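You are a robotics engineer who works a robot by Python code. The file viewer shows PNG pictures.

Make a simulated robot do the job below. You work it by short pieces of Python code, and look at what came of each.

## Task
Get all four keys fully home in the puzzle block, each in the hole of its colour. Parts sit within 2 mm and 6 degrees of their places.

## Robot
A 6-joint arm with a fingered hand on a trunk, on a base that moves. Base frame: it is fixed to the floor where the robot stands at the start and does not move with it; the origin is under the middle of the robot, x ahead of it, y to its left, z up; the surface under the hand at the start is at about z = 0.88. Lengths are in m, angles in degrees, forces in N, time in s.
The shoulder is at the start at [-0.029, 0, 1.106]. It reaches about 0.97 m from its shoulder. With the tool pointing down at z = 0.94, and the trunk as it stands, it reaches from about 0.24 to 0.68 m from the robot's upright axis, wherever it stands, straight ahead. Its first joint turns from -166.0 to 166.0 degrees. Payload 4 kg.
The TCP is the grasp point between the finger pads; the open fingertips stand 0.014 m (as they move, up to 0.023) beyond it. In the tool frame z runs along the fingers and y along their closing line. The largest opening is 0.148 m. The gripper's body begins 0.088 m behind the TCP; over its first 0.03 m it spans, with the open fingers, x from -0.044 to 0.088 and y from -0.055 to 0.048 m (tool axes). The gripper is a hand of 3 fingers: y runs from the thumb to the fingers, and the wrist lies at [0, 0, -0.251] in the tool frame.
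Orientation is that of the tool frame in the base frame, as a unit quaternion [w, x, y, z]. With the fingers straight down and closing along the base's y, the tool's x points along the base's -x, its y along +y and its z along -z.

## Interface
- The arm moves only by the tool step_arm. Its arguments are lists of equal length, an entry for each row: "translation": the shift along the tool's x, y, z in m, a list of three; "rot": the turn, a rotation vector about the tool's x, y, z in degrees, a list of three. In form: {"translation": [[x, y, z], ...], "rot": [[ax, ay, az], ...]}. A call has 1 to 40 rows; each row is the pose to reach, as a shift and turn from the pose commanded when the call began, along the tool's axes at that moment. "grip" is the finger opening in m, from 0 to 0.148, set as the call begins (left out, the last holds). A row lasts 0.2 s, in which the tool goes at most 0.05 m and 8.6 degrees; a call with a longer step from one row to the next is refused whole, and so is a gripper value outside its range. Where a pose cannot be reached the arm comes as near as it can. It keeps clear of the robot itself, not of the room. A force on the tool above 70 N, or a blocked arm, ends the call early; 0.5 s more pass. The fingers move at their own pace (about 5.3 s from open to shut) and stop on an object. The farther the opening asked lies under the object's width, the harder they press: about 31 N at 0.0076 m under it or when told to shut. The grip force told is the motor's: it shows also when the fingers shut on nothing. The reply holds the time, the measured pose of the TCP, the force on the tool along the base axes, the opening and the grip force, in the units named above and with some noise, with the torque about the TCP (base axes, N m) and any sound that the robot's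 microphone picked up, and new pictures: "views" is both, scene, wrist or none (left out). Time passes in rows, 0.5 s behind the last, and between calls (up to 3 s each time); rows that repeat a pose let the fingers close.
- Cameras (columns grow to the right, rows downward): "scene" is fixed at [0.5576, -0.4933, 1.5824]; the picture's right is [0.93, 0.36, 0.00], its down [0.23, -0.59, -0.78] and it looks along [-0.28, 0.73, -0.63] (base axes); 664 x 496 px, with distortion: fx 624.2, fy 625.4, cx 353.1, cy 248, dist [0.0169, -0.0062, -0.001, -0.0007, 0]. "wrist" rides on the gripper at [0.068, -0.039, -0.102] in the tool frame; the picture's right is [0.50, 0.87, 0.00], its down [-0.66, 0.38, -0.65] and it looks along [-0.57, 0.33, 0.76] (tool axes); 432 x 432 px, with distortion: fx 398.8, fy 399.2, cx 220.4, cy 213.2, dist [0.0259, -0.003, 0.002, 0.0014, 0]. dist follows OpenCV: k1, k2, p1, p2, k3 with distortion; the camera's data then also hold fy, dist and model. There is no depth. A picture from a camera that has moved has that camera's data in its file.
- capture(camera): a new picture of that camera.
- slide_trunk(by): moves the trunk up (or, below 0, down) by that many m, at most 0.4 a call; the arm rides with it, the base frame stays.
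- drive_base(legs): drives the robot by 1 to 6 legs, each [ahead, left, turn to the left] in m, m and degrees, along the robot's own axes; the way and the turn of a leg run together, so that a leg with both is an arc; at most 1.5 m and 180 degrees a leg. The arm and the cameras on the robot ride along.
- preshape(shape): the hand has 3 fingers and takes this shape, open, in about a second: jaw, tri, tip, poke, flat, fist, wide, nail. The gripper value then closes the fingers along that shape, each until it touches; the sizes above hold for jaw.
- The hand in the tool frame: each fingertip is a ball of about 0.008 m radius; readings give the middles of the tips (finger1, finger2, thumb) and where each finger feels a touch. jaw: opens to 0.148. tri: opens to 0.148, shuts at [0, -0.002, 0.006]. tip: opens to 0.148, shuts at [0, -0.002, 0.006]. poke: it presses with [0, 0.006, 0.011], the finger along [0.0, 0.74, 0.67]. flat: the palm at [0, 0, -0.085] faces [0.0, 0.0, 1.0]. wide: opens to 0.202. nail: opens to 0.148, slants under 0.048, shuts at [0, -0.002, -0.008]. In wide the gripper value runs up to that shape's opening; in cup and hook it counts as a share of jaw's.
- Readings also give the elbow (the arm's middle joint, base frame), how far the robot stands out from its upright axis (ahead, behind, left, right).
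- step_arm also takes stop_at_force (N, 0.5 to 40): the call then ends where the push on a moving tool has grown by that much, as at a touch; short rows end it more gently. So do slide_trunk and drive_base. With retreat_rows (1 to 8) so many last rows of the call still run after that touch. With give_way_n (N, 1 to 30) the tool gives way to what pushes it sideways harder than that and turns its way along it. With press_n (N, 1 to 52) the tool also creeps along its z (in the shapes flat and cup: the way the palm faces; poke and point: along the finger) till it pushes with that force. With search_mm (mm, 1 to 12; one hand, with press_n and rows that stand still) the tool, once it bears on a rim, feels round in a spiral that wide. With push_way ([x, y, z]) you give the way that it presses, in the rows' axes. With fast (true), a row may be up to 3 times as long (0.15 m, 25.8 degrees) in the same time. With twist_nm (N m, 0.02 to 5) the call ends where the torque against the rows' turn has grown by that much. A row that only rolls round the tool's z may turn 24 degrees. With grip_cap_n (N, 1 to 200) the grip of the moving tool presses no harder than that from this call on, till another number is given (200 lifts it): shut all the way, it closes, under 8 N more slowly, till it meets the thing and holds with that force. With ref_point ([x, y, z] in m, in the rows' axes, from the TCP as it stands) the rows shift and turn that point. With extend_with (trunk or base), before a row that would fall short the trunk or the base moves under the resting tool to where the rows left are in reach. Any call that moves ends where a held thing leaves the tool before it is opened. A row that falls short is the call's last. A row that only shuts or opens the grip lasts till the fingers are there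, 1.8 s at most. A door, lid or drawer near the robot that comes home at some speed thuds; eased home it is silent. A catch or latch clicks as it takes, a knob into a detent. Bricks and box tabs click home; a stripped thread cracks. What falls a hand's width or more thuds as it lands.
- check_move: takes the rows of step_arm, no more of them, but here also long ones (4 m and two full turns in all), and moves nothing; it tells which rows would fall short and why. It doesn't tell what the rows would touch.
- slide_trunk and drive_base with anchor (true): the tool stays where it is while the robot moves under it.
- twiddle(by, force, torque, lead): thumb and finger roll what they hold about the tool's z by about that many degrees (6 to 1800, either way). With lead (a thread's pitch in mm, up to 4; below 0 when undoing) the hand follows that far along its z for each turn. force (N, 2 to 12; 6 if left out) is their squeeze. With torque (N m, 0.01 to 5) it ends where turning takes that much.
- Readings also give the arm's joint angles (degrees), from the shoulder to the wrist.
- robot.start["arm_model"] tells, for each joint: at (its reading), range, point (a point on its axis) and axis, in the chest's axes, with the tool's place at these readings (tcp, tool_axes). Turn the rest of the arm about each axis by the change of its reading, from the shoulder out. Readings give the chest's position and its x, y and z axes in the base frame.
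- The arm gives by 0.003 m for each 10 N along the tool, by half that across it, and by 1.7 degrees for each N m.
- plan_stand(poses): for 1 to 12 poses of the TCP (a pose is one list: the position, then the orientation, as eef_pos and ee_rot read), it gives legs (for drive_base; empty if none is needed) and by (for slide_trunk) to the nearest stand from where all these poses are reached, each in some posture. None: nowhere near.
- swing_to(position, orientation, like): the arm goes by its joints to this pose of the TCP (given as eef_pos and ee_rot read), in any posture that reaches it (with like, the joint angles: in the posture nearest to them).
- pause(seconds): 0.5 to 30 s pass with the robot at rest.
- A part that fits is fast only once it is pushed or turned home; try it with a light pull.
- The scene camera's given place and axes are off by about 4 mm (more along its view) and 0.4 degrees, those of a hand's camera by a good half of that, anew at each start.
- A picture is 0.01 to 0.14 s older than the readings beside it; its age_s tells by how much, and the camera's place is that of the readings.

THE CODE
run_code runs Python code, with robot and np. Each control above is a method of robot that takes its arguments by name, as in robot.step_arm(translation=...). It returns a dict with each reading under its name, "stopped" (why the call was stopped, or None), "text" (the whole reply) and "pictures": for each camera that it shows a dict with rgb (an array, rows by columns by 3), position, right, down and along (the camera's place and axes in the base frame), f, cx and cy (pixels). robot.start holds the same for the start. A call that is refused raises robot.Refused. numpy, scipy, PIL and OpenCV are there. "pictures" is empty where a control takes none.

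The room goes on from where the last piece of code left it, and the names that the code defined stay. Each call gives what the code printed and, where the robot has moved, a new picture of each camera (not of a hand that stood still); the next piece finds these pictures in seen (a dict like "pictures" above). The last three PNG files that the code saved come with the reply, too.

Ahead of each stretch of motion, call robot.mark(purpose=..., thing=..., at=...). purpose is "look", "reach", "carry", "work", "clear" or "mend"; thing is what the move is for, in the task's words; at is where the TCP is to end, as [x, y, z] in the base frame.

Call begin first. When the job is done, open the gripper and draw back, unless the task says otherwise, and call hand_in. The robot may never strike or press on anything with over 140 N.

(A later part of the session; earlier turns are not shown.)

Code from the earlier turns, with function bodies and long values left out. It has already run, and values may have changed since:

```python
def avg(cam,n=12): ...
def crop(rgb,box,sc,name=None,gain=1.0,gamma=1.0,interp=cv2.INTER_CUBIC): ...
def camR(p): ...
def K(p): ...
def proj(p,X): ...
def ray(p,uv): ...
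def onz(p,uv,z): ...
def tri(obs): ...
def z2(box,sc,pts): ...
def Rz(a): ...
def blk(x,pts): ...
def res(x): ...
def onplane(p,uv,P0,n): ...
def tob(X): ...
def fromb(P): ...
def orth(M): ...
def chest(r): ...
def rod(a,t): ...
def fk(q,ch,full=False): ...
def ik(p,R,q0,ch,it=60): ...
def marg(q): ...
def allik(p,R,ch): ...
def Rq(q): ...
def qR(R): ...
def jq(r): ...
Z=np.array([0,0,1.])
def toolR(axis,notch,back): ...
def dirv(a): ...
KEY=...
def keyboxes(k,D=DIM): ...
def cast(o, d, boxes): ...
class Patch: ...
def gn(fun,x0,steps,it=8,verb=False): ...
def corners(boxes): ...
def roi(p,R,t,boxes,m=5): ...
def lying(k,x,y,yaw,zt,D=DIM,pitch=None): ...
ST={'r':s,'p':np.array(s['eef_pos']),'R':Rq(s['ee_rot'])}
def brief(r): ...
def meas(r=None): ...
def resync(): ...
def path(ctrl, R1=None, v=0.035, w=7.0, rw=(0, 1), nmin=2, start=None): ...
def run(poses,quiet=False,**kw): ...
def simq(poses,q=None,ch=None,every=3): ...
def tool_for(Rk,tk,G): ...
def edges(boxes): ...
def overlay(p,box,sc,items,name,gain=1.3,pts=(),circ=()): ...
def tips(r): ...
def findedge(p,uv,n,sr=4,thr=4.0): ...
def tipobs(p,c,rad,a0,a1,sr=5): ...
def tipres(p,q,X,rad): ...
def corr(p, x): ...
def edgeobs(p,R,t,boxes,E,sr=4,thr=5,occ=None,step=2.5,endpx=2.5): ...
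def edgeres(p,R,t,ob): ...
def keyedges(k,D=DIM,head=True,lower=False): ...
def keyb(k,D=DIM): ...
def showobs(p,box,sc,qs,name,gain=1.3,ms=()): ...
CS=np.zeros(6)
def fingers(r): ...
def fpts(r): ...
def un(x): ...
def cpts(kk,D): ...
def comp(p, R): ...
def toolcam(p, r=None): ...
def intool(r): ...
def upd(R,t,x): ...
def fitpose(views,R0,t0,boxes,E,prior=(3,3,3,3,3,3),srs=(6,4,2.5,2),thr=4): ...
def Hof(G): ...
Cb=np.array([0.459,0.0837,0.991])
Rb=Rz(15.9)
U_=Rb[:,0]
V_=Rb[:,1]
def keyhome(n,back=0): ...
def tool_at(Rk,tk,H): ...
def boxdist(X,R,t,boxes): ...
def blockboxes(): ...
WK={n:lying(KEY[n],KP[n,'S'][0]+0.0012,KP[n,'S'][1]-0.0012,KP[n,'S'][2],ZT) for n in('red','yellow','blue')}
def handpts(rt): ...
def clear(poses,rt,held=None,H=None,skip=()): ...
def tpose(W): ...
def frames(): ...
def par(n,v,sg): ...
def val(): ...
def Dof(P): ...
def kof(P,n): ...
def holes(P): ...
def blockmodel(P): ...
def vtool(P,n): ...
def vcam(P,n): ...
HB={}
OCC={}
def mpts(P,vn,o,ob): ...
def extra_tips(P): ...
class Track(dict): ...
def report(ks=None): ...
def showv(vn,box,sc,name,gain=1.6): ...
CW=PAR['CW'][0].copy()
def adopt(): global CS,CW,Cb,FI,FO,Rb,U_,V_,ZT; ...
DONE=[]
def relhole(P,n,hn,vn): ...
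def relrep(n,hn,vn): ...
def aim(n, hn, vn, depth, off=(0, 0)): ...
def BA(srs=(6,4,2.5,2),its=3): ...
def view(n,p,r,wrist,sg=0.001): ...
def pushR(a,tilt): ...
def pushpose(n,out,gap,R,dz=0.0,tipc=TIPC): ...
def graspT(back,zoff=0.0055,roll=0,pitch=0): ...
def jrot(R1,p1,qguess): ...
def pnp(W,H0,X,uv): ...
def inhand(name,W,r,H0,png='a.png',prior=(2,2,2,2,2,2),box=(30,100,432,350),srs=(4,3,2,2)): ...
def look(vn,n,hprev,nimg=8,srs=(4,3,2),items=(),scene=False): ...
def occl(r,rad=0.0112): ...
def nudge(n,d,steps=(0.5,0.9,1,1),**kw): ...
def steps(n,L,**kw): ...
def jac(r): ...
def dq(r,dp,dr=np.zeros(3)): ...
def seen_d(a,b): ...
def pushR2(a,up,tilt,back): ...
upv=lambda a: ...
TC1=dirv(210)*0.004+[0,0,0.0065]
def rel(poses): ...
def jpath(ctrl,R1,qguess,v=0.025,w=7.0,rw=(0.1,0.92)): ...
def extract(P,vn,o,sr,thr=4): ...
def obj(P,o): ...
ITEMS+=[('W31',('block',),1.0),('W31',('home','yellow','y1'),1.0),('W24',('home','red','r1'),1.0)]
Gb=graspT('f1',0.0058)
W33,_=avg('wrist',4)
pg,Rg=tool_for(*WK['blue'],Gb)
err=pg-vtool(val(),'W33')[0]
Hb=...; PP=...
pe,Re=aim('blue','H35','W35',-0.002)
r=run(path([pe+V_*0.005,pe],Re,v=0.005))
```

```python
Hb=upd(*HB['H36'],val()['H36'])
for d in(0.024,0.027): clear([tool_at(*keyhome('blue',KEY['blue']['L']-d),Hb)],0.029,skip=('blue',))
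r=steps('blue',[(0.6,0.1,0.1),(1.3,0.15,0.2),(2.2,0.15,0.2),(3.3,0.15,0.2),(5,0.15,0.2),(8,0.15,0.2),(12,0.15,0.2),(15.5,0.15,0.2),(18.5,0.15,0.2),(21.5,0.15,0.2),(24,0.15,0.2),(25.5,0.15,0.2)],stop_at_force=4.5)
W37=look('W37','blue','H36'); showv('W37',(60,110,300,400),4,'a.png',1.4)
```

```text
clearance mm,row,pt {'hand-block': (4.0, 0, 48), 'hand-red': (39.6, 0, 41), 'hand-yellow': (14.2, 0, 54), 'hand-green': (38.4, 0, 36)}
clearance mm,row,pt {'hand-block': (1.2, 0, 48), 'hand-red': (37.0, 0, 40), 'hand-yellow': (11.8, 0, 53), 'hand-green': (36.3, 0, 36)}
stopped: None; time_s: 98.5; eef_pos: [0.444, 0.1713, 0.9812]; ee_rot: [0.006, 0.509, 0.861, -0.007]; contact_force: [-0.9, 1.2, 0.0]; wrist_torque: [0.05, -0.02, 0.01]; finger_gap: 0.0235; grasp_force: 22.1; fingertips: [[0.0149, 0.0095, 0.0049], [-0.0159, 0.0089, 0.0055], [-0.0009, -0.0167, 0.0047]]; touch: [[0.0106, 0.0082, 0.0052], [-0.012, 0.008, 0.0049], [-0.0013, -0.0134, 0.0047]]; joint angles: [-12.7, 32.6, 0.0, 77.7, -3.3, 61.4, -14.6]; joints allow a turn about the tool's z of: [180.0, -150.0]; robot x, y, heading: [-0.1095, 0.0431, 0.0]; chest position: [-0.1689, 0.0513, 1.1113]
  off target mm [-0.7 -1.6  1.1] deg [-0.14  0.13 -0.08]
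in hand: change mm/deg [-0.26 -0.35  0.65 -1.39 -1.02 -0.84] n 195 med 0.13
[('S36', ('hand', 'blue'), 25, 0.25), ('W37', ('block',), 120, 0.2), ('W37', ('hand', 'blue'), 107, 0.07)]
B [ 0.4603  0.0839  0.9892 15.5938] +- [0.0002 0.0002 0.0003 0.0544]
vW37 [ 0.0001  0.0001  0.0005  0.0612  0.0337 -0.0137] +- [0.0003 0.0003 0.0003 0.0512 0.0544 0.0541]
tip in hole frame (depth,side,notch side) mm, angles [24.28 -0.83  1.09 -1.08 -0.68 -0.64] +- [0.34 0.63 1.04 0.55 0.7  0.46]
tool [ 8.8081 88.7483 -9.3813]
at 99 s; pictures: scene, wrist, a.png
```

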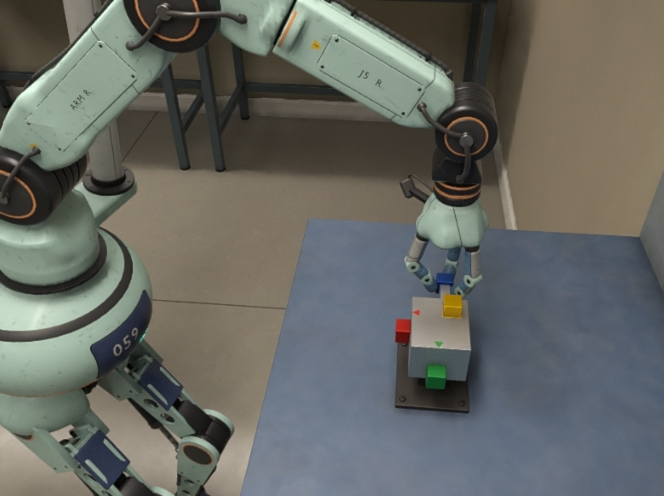

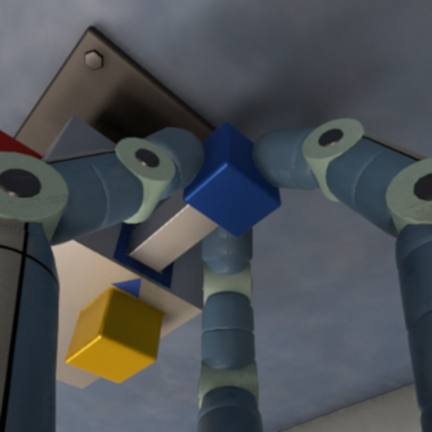

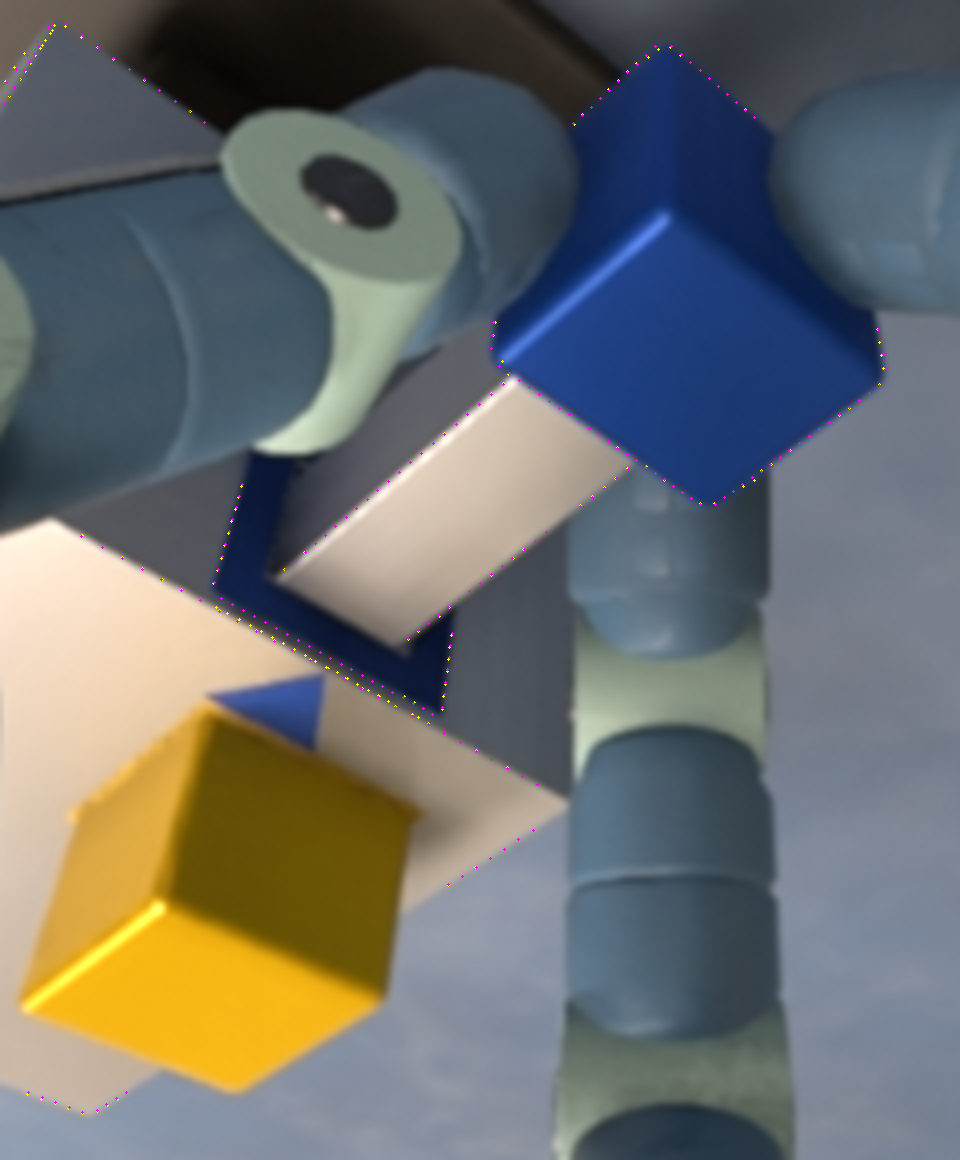

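```python
out=KEY['blue']['L']-0.0245; WK['blue']=keyhome('blue',out); WK['blue']=(WK['blue'][0],WK['blue'][1]-Z*0.002)
ST['p'],ST['R']=vtool(val(),'W37'); p0,R0=ST['p'].copy(),ST['R'].copy()
Rp=pushR2(-V_,Z,35,'f1'); Rmid=pushR2(-V_,Z,14,'f1')
pm_=p0+V_*0.036+Z*0.001
PA=[(p0,R0)]+path([p0+V_*0.003+U_*0.004,p0+V_*0.018+U_*0.002,pm_],Rmid,v=0.012,w=6)
pb=pushpose('blue',out,0.008,Rp,-0.001,TC1)+U_*0.0005
PB=path([pm_+V_*0.002,pb],Rp,v=0.012,w=5,start=PA[-1],nmin=7)
print(tob(pm_),tob(pb)); clear(PA,0.029); clear(PB[:3],0.024); clear(PB,0.008); simq(PA+PB,every=5); ck=robot.check_move(**rel(PA+PB))['text']; print(ck)
sv=WK['blue']; WK['blue']=keyhome('blue',0); clear([(pushpose('blue',0,0.0,Rp,0.0,TC1),Rp)],0.008); WK['blue']=sv
assert ck.startswith('every row')
robot.mark(purpose='clear',thing='blue key',at=pm_.tolist())
r=run(PA,grip=0.042)
robot.mark(purpose='reach',thing='blue key',at=pb.tolist())
r=run(PB,grip=0.0)
W38,_=avg('wrist',6); S38,_=avg('scene',4); R38_=r
it=[(Rb,Cb,blockboxes(),[]),(*keyhome('blue',out),keyboxes(KEY['blue']),[])]
overlay(corr(S38,CS),(400,250,490,330),10,it,'b.png',gain=1.2,circ=[(x,0.008) for x in tips(r)])
print('tips in block frame',tob(np.array(r['fingertips'])@tpose(W38)[1].T+tpose(W38)[0])*1e3)
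```

```text
[ 0.0088  0.1247 -0.0084] [ 0.0089  0.1234 -0.0116]
clearance mm,row,pt {'hand-block': (3.4, 0, 48), 'hand-red': (39.0, 0, 40), 'hand-yellow': (13.8, 0, 54), 'hand-blue': (4.4, 4, 72), 'hand-green': (38.0, 0, 36)}
clearance mm,row,pt {'hand-block': (54.9, 0, 84), 'hand-blue': (6.3, 0, 72)}
clearance mm,row,pt {'hand-blue': (7.9, 0, 79)}
0 [0.445 0.172 0.98 ] [-13.  33.  78.  -3.  61. -15.] dq 0 e 0.0
5 [0.439 0.198 0.98 ] [-20.  34.  77. -16.  63. -15.] dq 3 e 0.0
10 [0.435 0.207 0.98 ] [-25.  36.  77. -28.  66.  -8.] dq 4 e 0.0
14 [0.436 0.205 0.978] [-29.  39.  76. -40.  72.   2.] dq 1 e 0.0
margin 42.579050266308656
every row is in reach
fingertips at the last pose, as now bent (base frame): [[0.432, 0.216, 0.965], [0.453, 0.199, 0.98], [0.424, 0.192, 0.979]]
clearance mm,row,pt {'hand-block': (20.1, 0, 36), 'hand-red': (45.9, 0, 72), 'hand-yellow': (31.0, 0, 48), 'hand-blue': (0.3, 0, 36), 'hand-green': (36.9, 0, 72)}
stopped: None; time_s: 101.1; eef_pos: [0.4338, 0.2067, 0.9817]; ee_rot: [0.072, 0.374, 0.92, -0.096]; contact_force: [0.0, 0.0, -0.5]; wrist_torque: [-0.01, -0.01, -0.03]; finger_gap: 0.0432; grasp_force: 0.1; fingertips: [[0.0252, 0.0143, 0.0046], [-0.0255, 0.0158, 0.0059], [0.0003, -0.029, 0.0059]]; joint angles: [-21.9, 33.7, 0.0, 77.6, -18.9, 63.8, -15.2]; joints allow a turn about the tool's z of: [180.0, -150.0]; robot x, y, heading: [-0.1095, 0.043, 0.0]; chest position: [-0.169, 0.0514, 1.1113]
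  off target mm [-1.5  0.3  0.9] deg [0.15 0.29 0.13]
stopped: None; time_s: 103.0; eef_pos: [0.4353, 0.2048, 0.9779]; ee_rot: [0.183, 0.36, 0.883, -0.238]; contact_force: [0.1, 0.3, 0.5]; wrist_torque: [0.02, -0.02, 0.01]; finger_gap: 0.0002; grasp_force: 0.1; fingertips: [[0.01, 0.0059, 0.0058], [-0.0069, 0.0051, 0.0072], [0.0005, -0.0055, 0.0065]]; joint angles: [-29.6, 39.2, 0.0, 75.5, -40.2, 72.8, 1.5]; joints allow a turn about the tool's z of: [170.0, -170.0]; robot x, y, heading: [-0.1095, 0.0431, 0.0]; chest position: [-0.1689, 0.0514, 1.1113]
  off target mm [-0.4 -0.4  0.3] deg [ 0.01  0.16 -0.  ]
tips in block frame [[  8.1949 130.0668 -22.621 ]
 [ 15.9928 116.9516 -15.1782]
 [  3.1115 118.2482 -15.1928]]
at 103 s; pictures: scene, wrist, b.png
```

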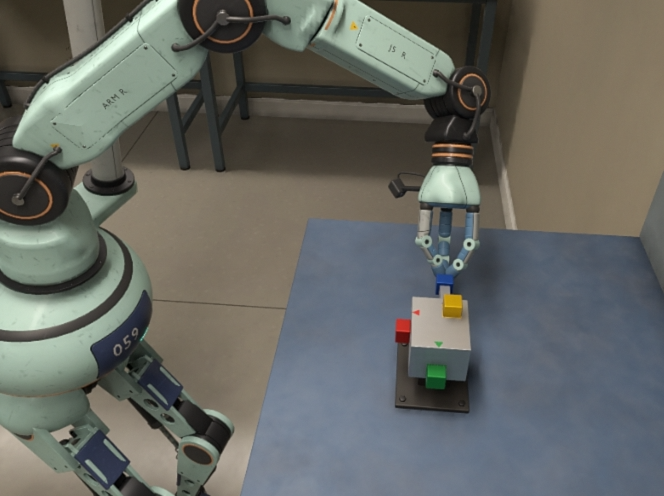

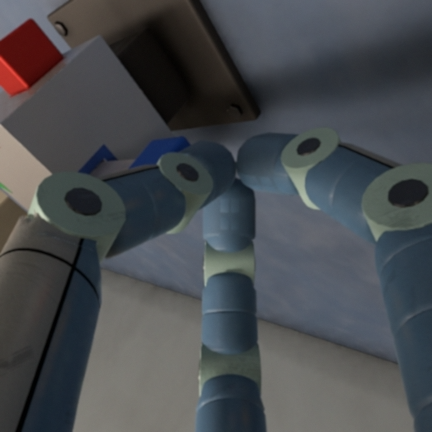

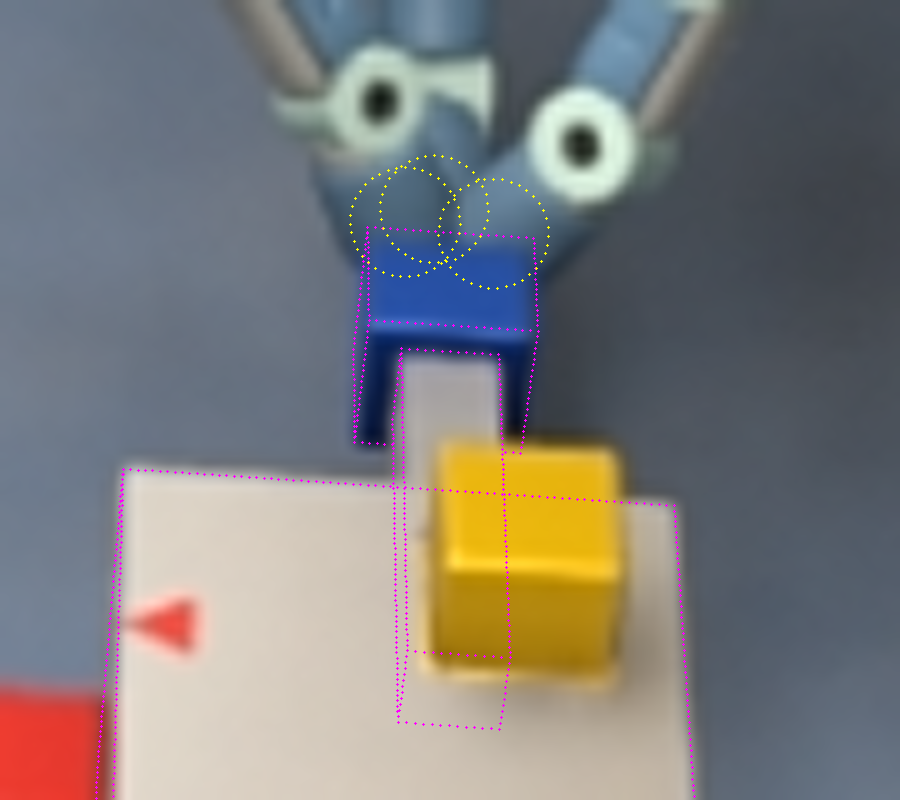

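```python
outs=[out+0.003,out-0.001,out-0.005,out-0.009,out-0.014,out-0.019,out-0.024,0.007,0.003,0.0,-0.002,-0.004,-0.006,-0.008,-0.0095]
PP=[(pushpose('blue',o,0,Rp,np.interp(out-o,[0,0.03],[-0.001,0.0005]),TC1)+U_*np.interp(out-o,[0,0.008],[0.0003,0.0008]),Rp) for o in outs]
robot.mark(purpose='work',thing='blue key',at=pushpose('blue',0,0,Rp,0,TC1).tolist())
r=run(PP,stop_at_force=8)
W39,_=avg('wrist',6); S39,_=avg('scene',4); R39_=r
print('tips in block frame',tob(np.array(r['fingertips'])@tpose(W39)[1].T+tpose(W39)[0])*1e3)
it=[(Rb,Cb,blockboxes(),[])]+[(*keyhome(n,0),keyboxes(KEY[n])[:1],[]) for n in KEY]
overlay(corr(W39,CW),(0,0,332,300),3.5,it,'a.png',gain=1.6)
overlay(corr(S39,CS),(380,265,490,400),8,it,'b.png',gain=1.2)
```

```text
stopped: stopped in row 14: the force on the tool changed by as much as was asked; the commanded pose now lies on the row's line, as far along as the tool got; time_s: 106.3; eef_pos: [0.4461, 0.1606, 0.9808]; ee_rot: [0.183, 0.36, 0.883, -0.238]; contact_force: [0.3, 0.4, 0.2]; wrist_torque: [-0.01, 0.0, 0.01]; finger_gap: 0.0002; grasp_force: 21.9; fingertips: [[0.0055, 0.0051, 0.0056], [-0.0031, 0.0064, 0.006], [0.0, -0.0028, 0.0039]]; joint angles: [-25.3, 37.3, 0.0, 78.2, -41.1, 69.6, -1.1]; joints allow a turn about the tool's z of: [170.0, -170.0]; robot x, y, heading: [-0.1094, 0.043, 0.0]; chest position: [-0.169, 0.0515, 1.1113]; stopped in row 14: the force on the tool changed by as much as was asked; the commanded pose now lies on the row's line, as far along as the tool got
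  off target mm [-4.2  6.4  1.7] deg [ 0.01  0.16 -0.  ]
tips in block frame [[  9.7415  80.4934 -18.9093]
 [ 15.1996  74.7152 -15.3553]
 [  5.6962  74.3281 -12.4926]]
at 106 s; pictures: scene, wrist, a.png, b.png
```

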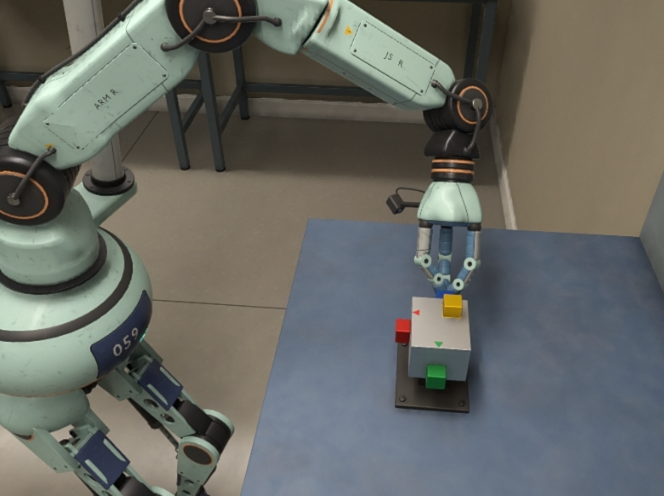

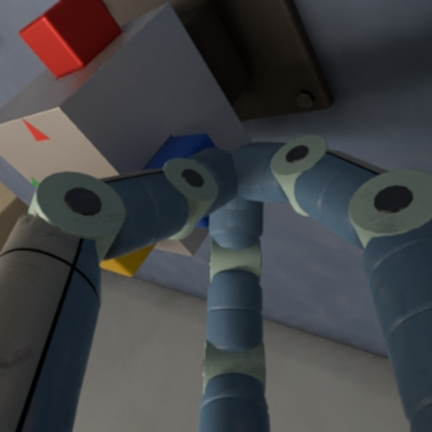

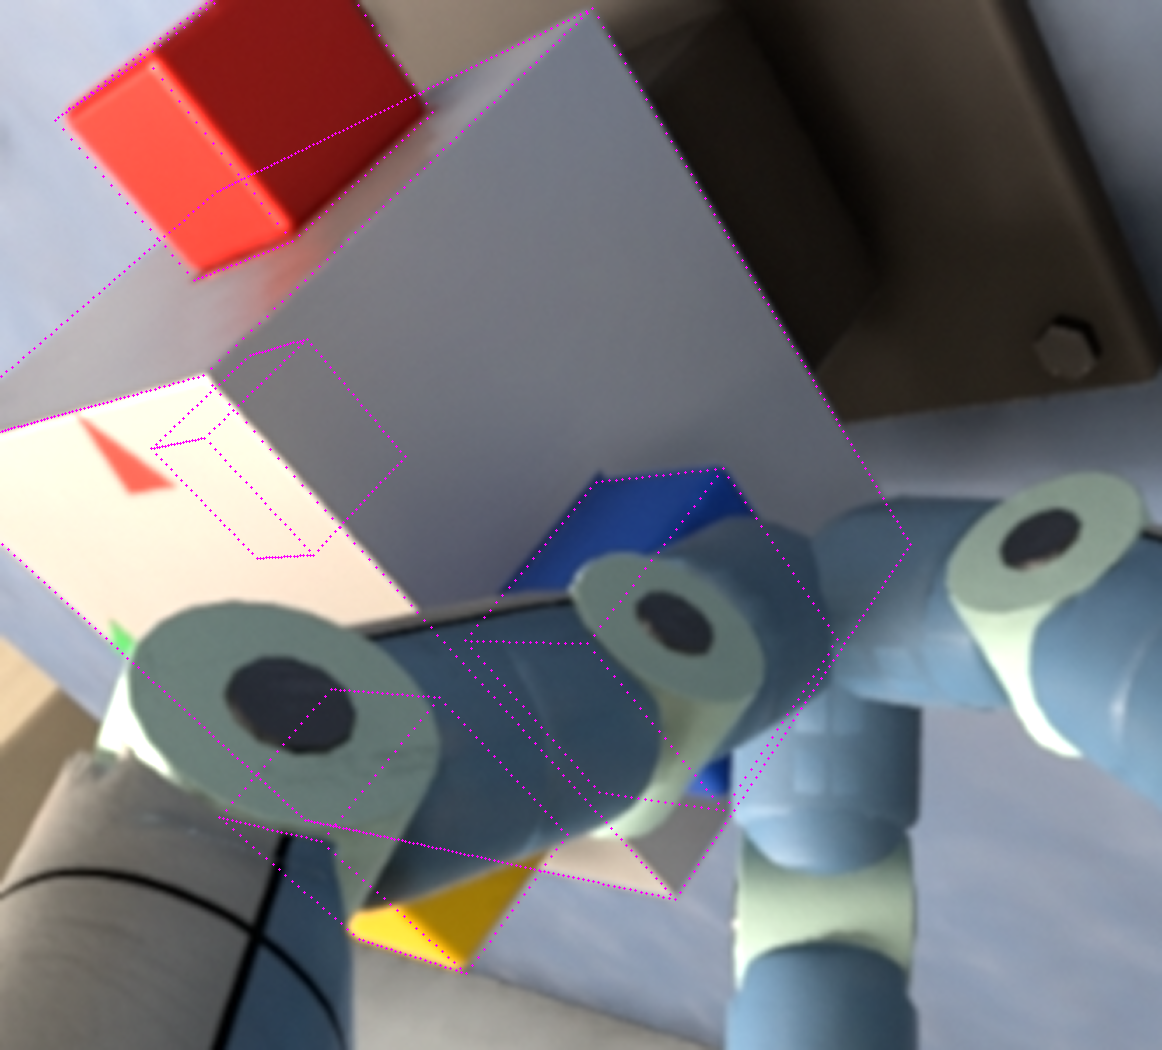

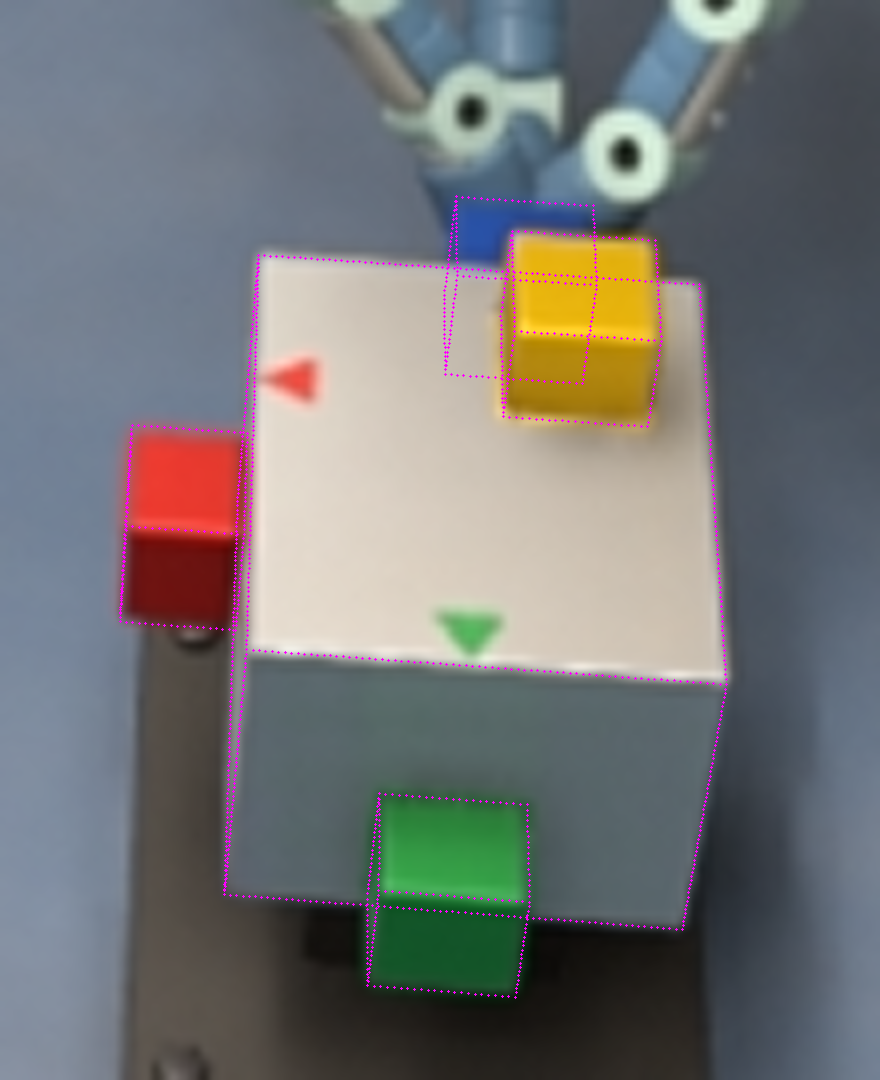

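```python
DONE.append('blue'); adopt(); ST['p'],ST['R']=tpose(W39)
pe=ST['p']+V_*0.11+Z*0.085
PP=path([ST['p']+V_*0.04+Z*0.008,pe],v=0.016); clear(PP[3:],0.035); clear(PP[-2:],0.06)
robot.mark(purpose='clear',thing='blue key',at=pe.tolist())
r=run(PP,grip=0.07)
W40,_=avg('wrist',8); S40,_=avg('scene',8); R40_=r
view('W40',W40,r,True); view('S40',S40,r,False); view('W39',W39,R39_,True)
for n in KEY: par('f'+n,np.zeros(6),[3,.5,.5,3,1,1])
small=blockboxes()+np.array([1,-1])[None,:,None]*0.002
for vn in('W40','S40','W39'):
    OCC[vn]=[]; ITEMS.append((vn,('block',),1.0)); ITEMS+=[(vn,('home',n,'f'+n),1.5) for n in KEY if not(vn[0]=='W' and n=='green')]
BA((4,3,2)); report(['f'+n for n in KEY])
P=val(); it=[(Rb,Cb,blockboxes(),[])]+[(*keyhome(n,0),keyboxes(KEY[n])[:1],[]) for n in('red','yellow','blue')]
overlay(vcam(P,'W40'),(0,0,220,220),5,it,'a.png',gain=1.5)
crop(S40['rgb'],(380,265,490,420),7,'b.png',gain=1.15)
```

```text
clearance mm,row,pt {'hand-block': (50.8, 0, 72), 'hand-blue': (36.7, 0, 36)}
clearance mm,row,pt {}
stopped: None; time_s: 109.0; eef_pos: [0.4178, 0.2679, 1.0656]; ee_rot: [0.183, 0.36, 0.883, -0.238]; contact_force: [0.2, 0.5, 0.0]; wrist_torque: [-0.01, -0.01, 0.0]; finger_gap: 0.0707; grasp_force: 0.2; fingertips: [[0.0368, 0.0227, 0.0066], [-0.0377, 0.0215, 0.0067], [0.0002, -0.0433, 0.0058]]; joint angles: [-36.1, 37.6, 0.0, 64.4, -37.5, 86.6, -1.8]; joints allow a turn about the tool's z of: [170.0, -170.0]; robot x, y, heading: [-0.1095, 0.0431, 0.0]; chest position: [-0.1689, 0.0515, 1.1113]
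  off target mm [0.1 1.  1.5] deg [ 0.15 -0.07 -0.16]
[('W39', ('home', 'red'), 44, 0.11), ('W39', ('home', 'yellow'), 28, 0.05), ('W39', ('home', 'blue'), 19, 0.11)]
fgreen [-0.3315  0.1132 -0.009   0.9    -0.029   0.0634] +- [0.6    0.3281 0.4944 1.7448 0.999  0.903 ]
fred [-0.2809  0.234   0.1081  0.2523 -0.1466 -0.523 ] +- [0.1693 0.1813 0.2687 0.8941 0.7519 0.3876]
fyellow [-0.4018  0.1597 -0.0125 -1.6437  0.3032 -0.329 ] +- [0.1685 0.3006 0.2336 1.3674 0.663  0.5768]
fblue [ 0.1067 -0.3891 -0.3869  0.2289 -0.1192 -0.4176] +- [0.3397 0.201  0.2541 0.6935 0.8076 0.6207]
at 109 s; pictures: scene, wrist, a.png, b.png
```

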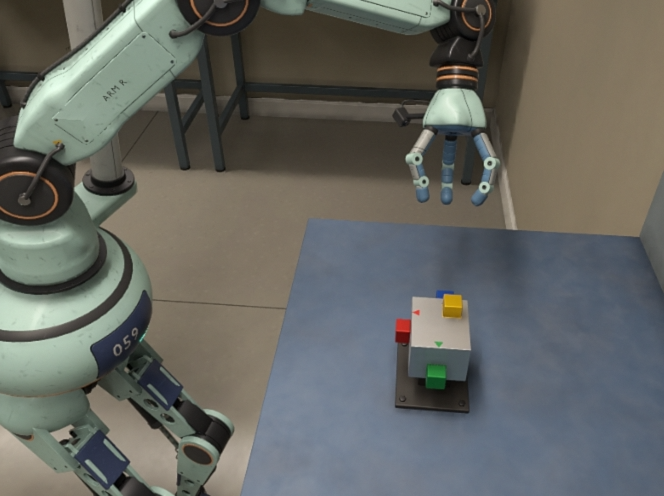

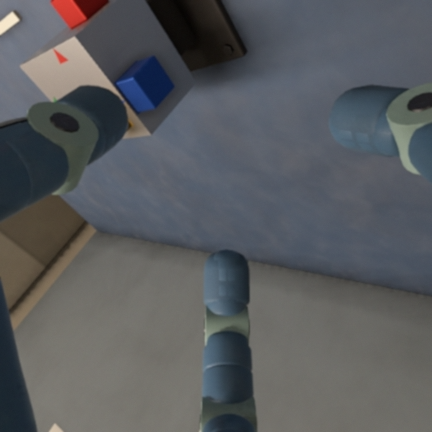

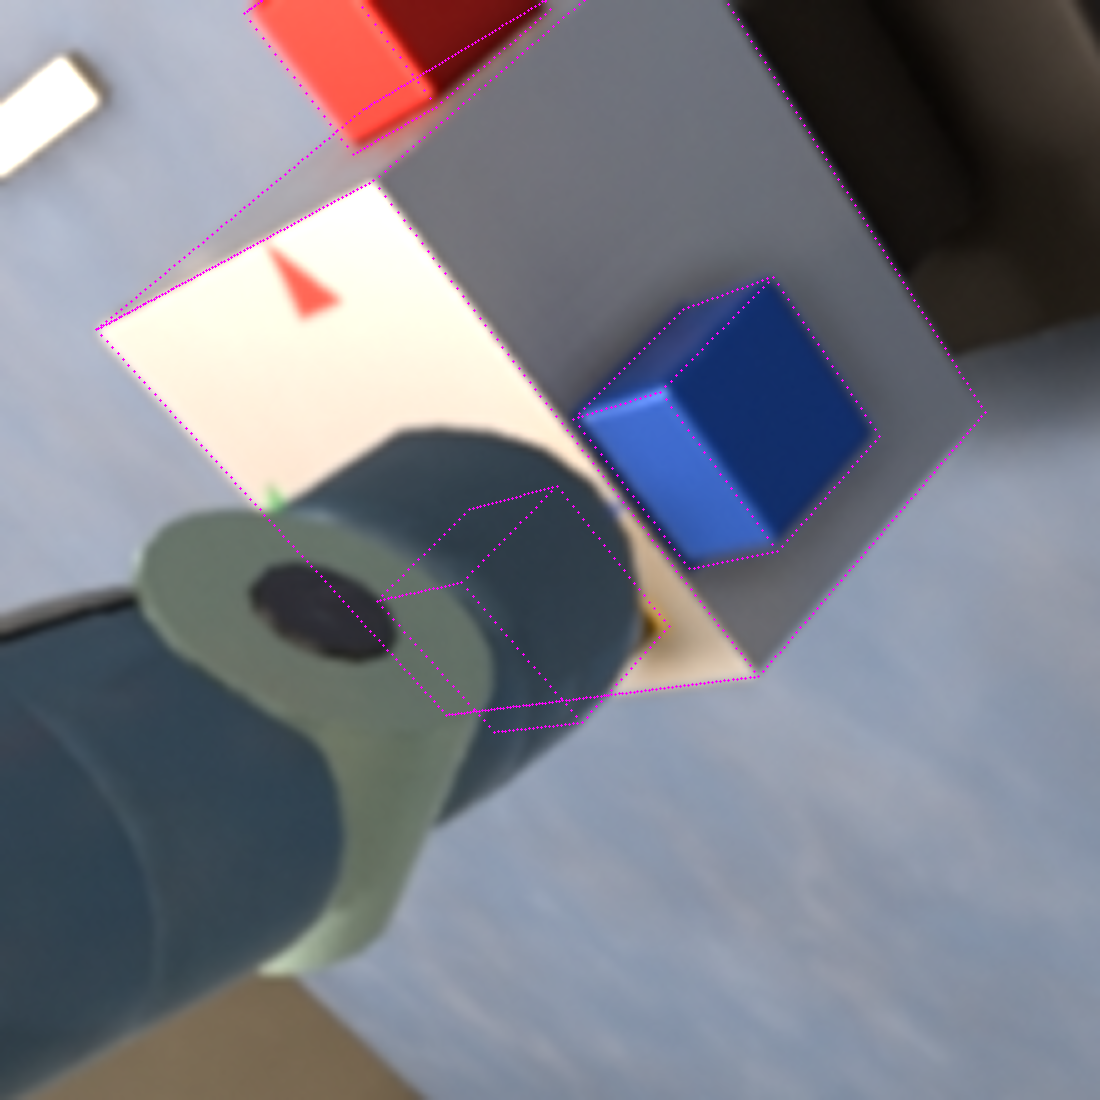

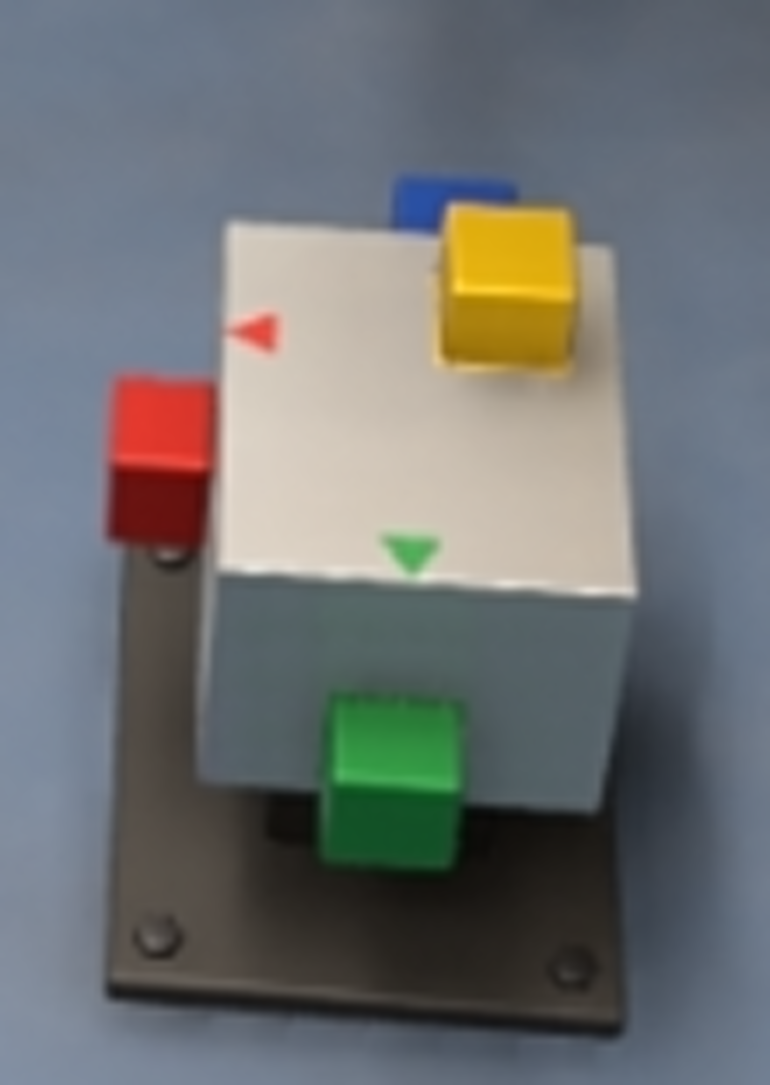

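Request:
hand_in()

```text
Handed in.
```

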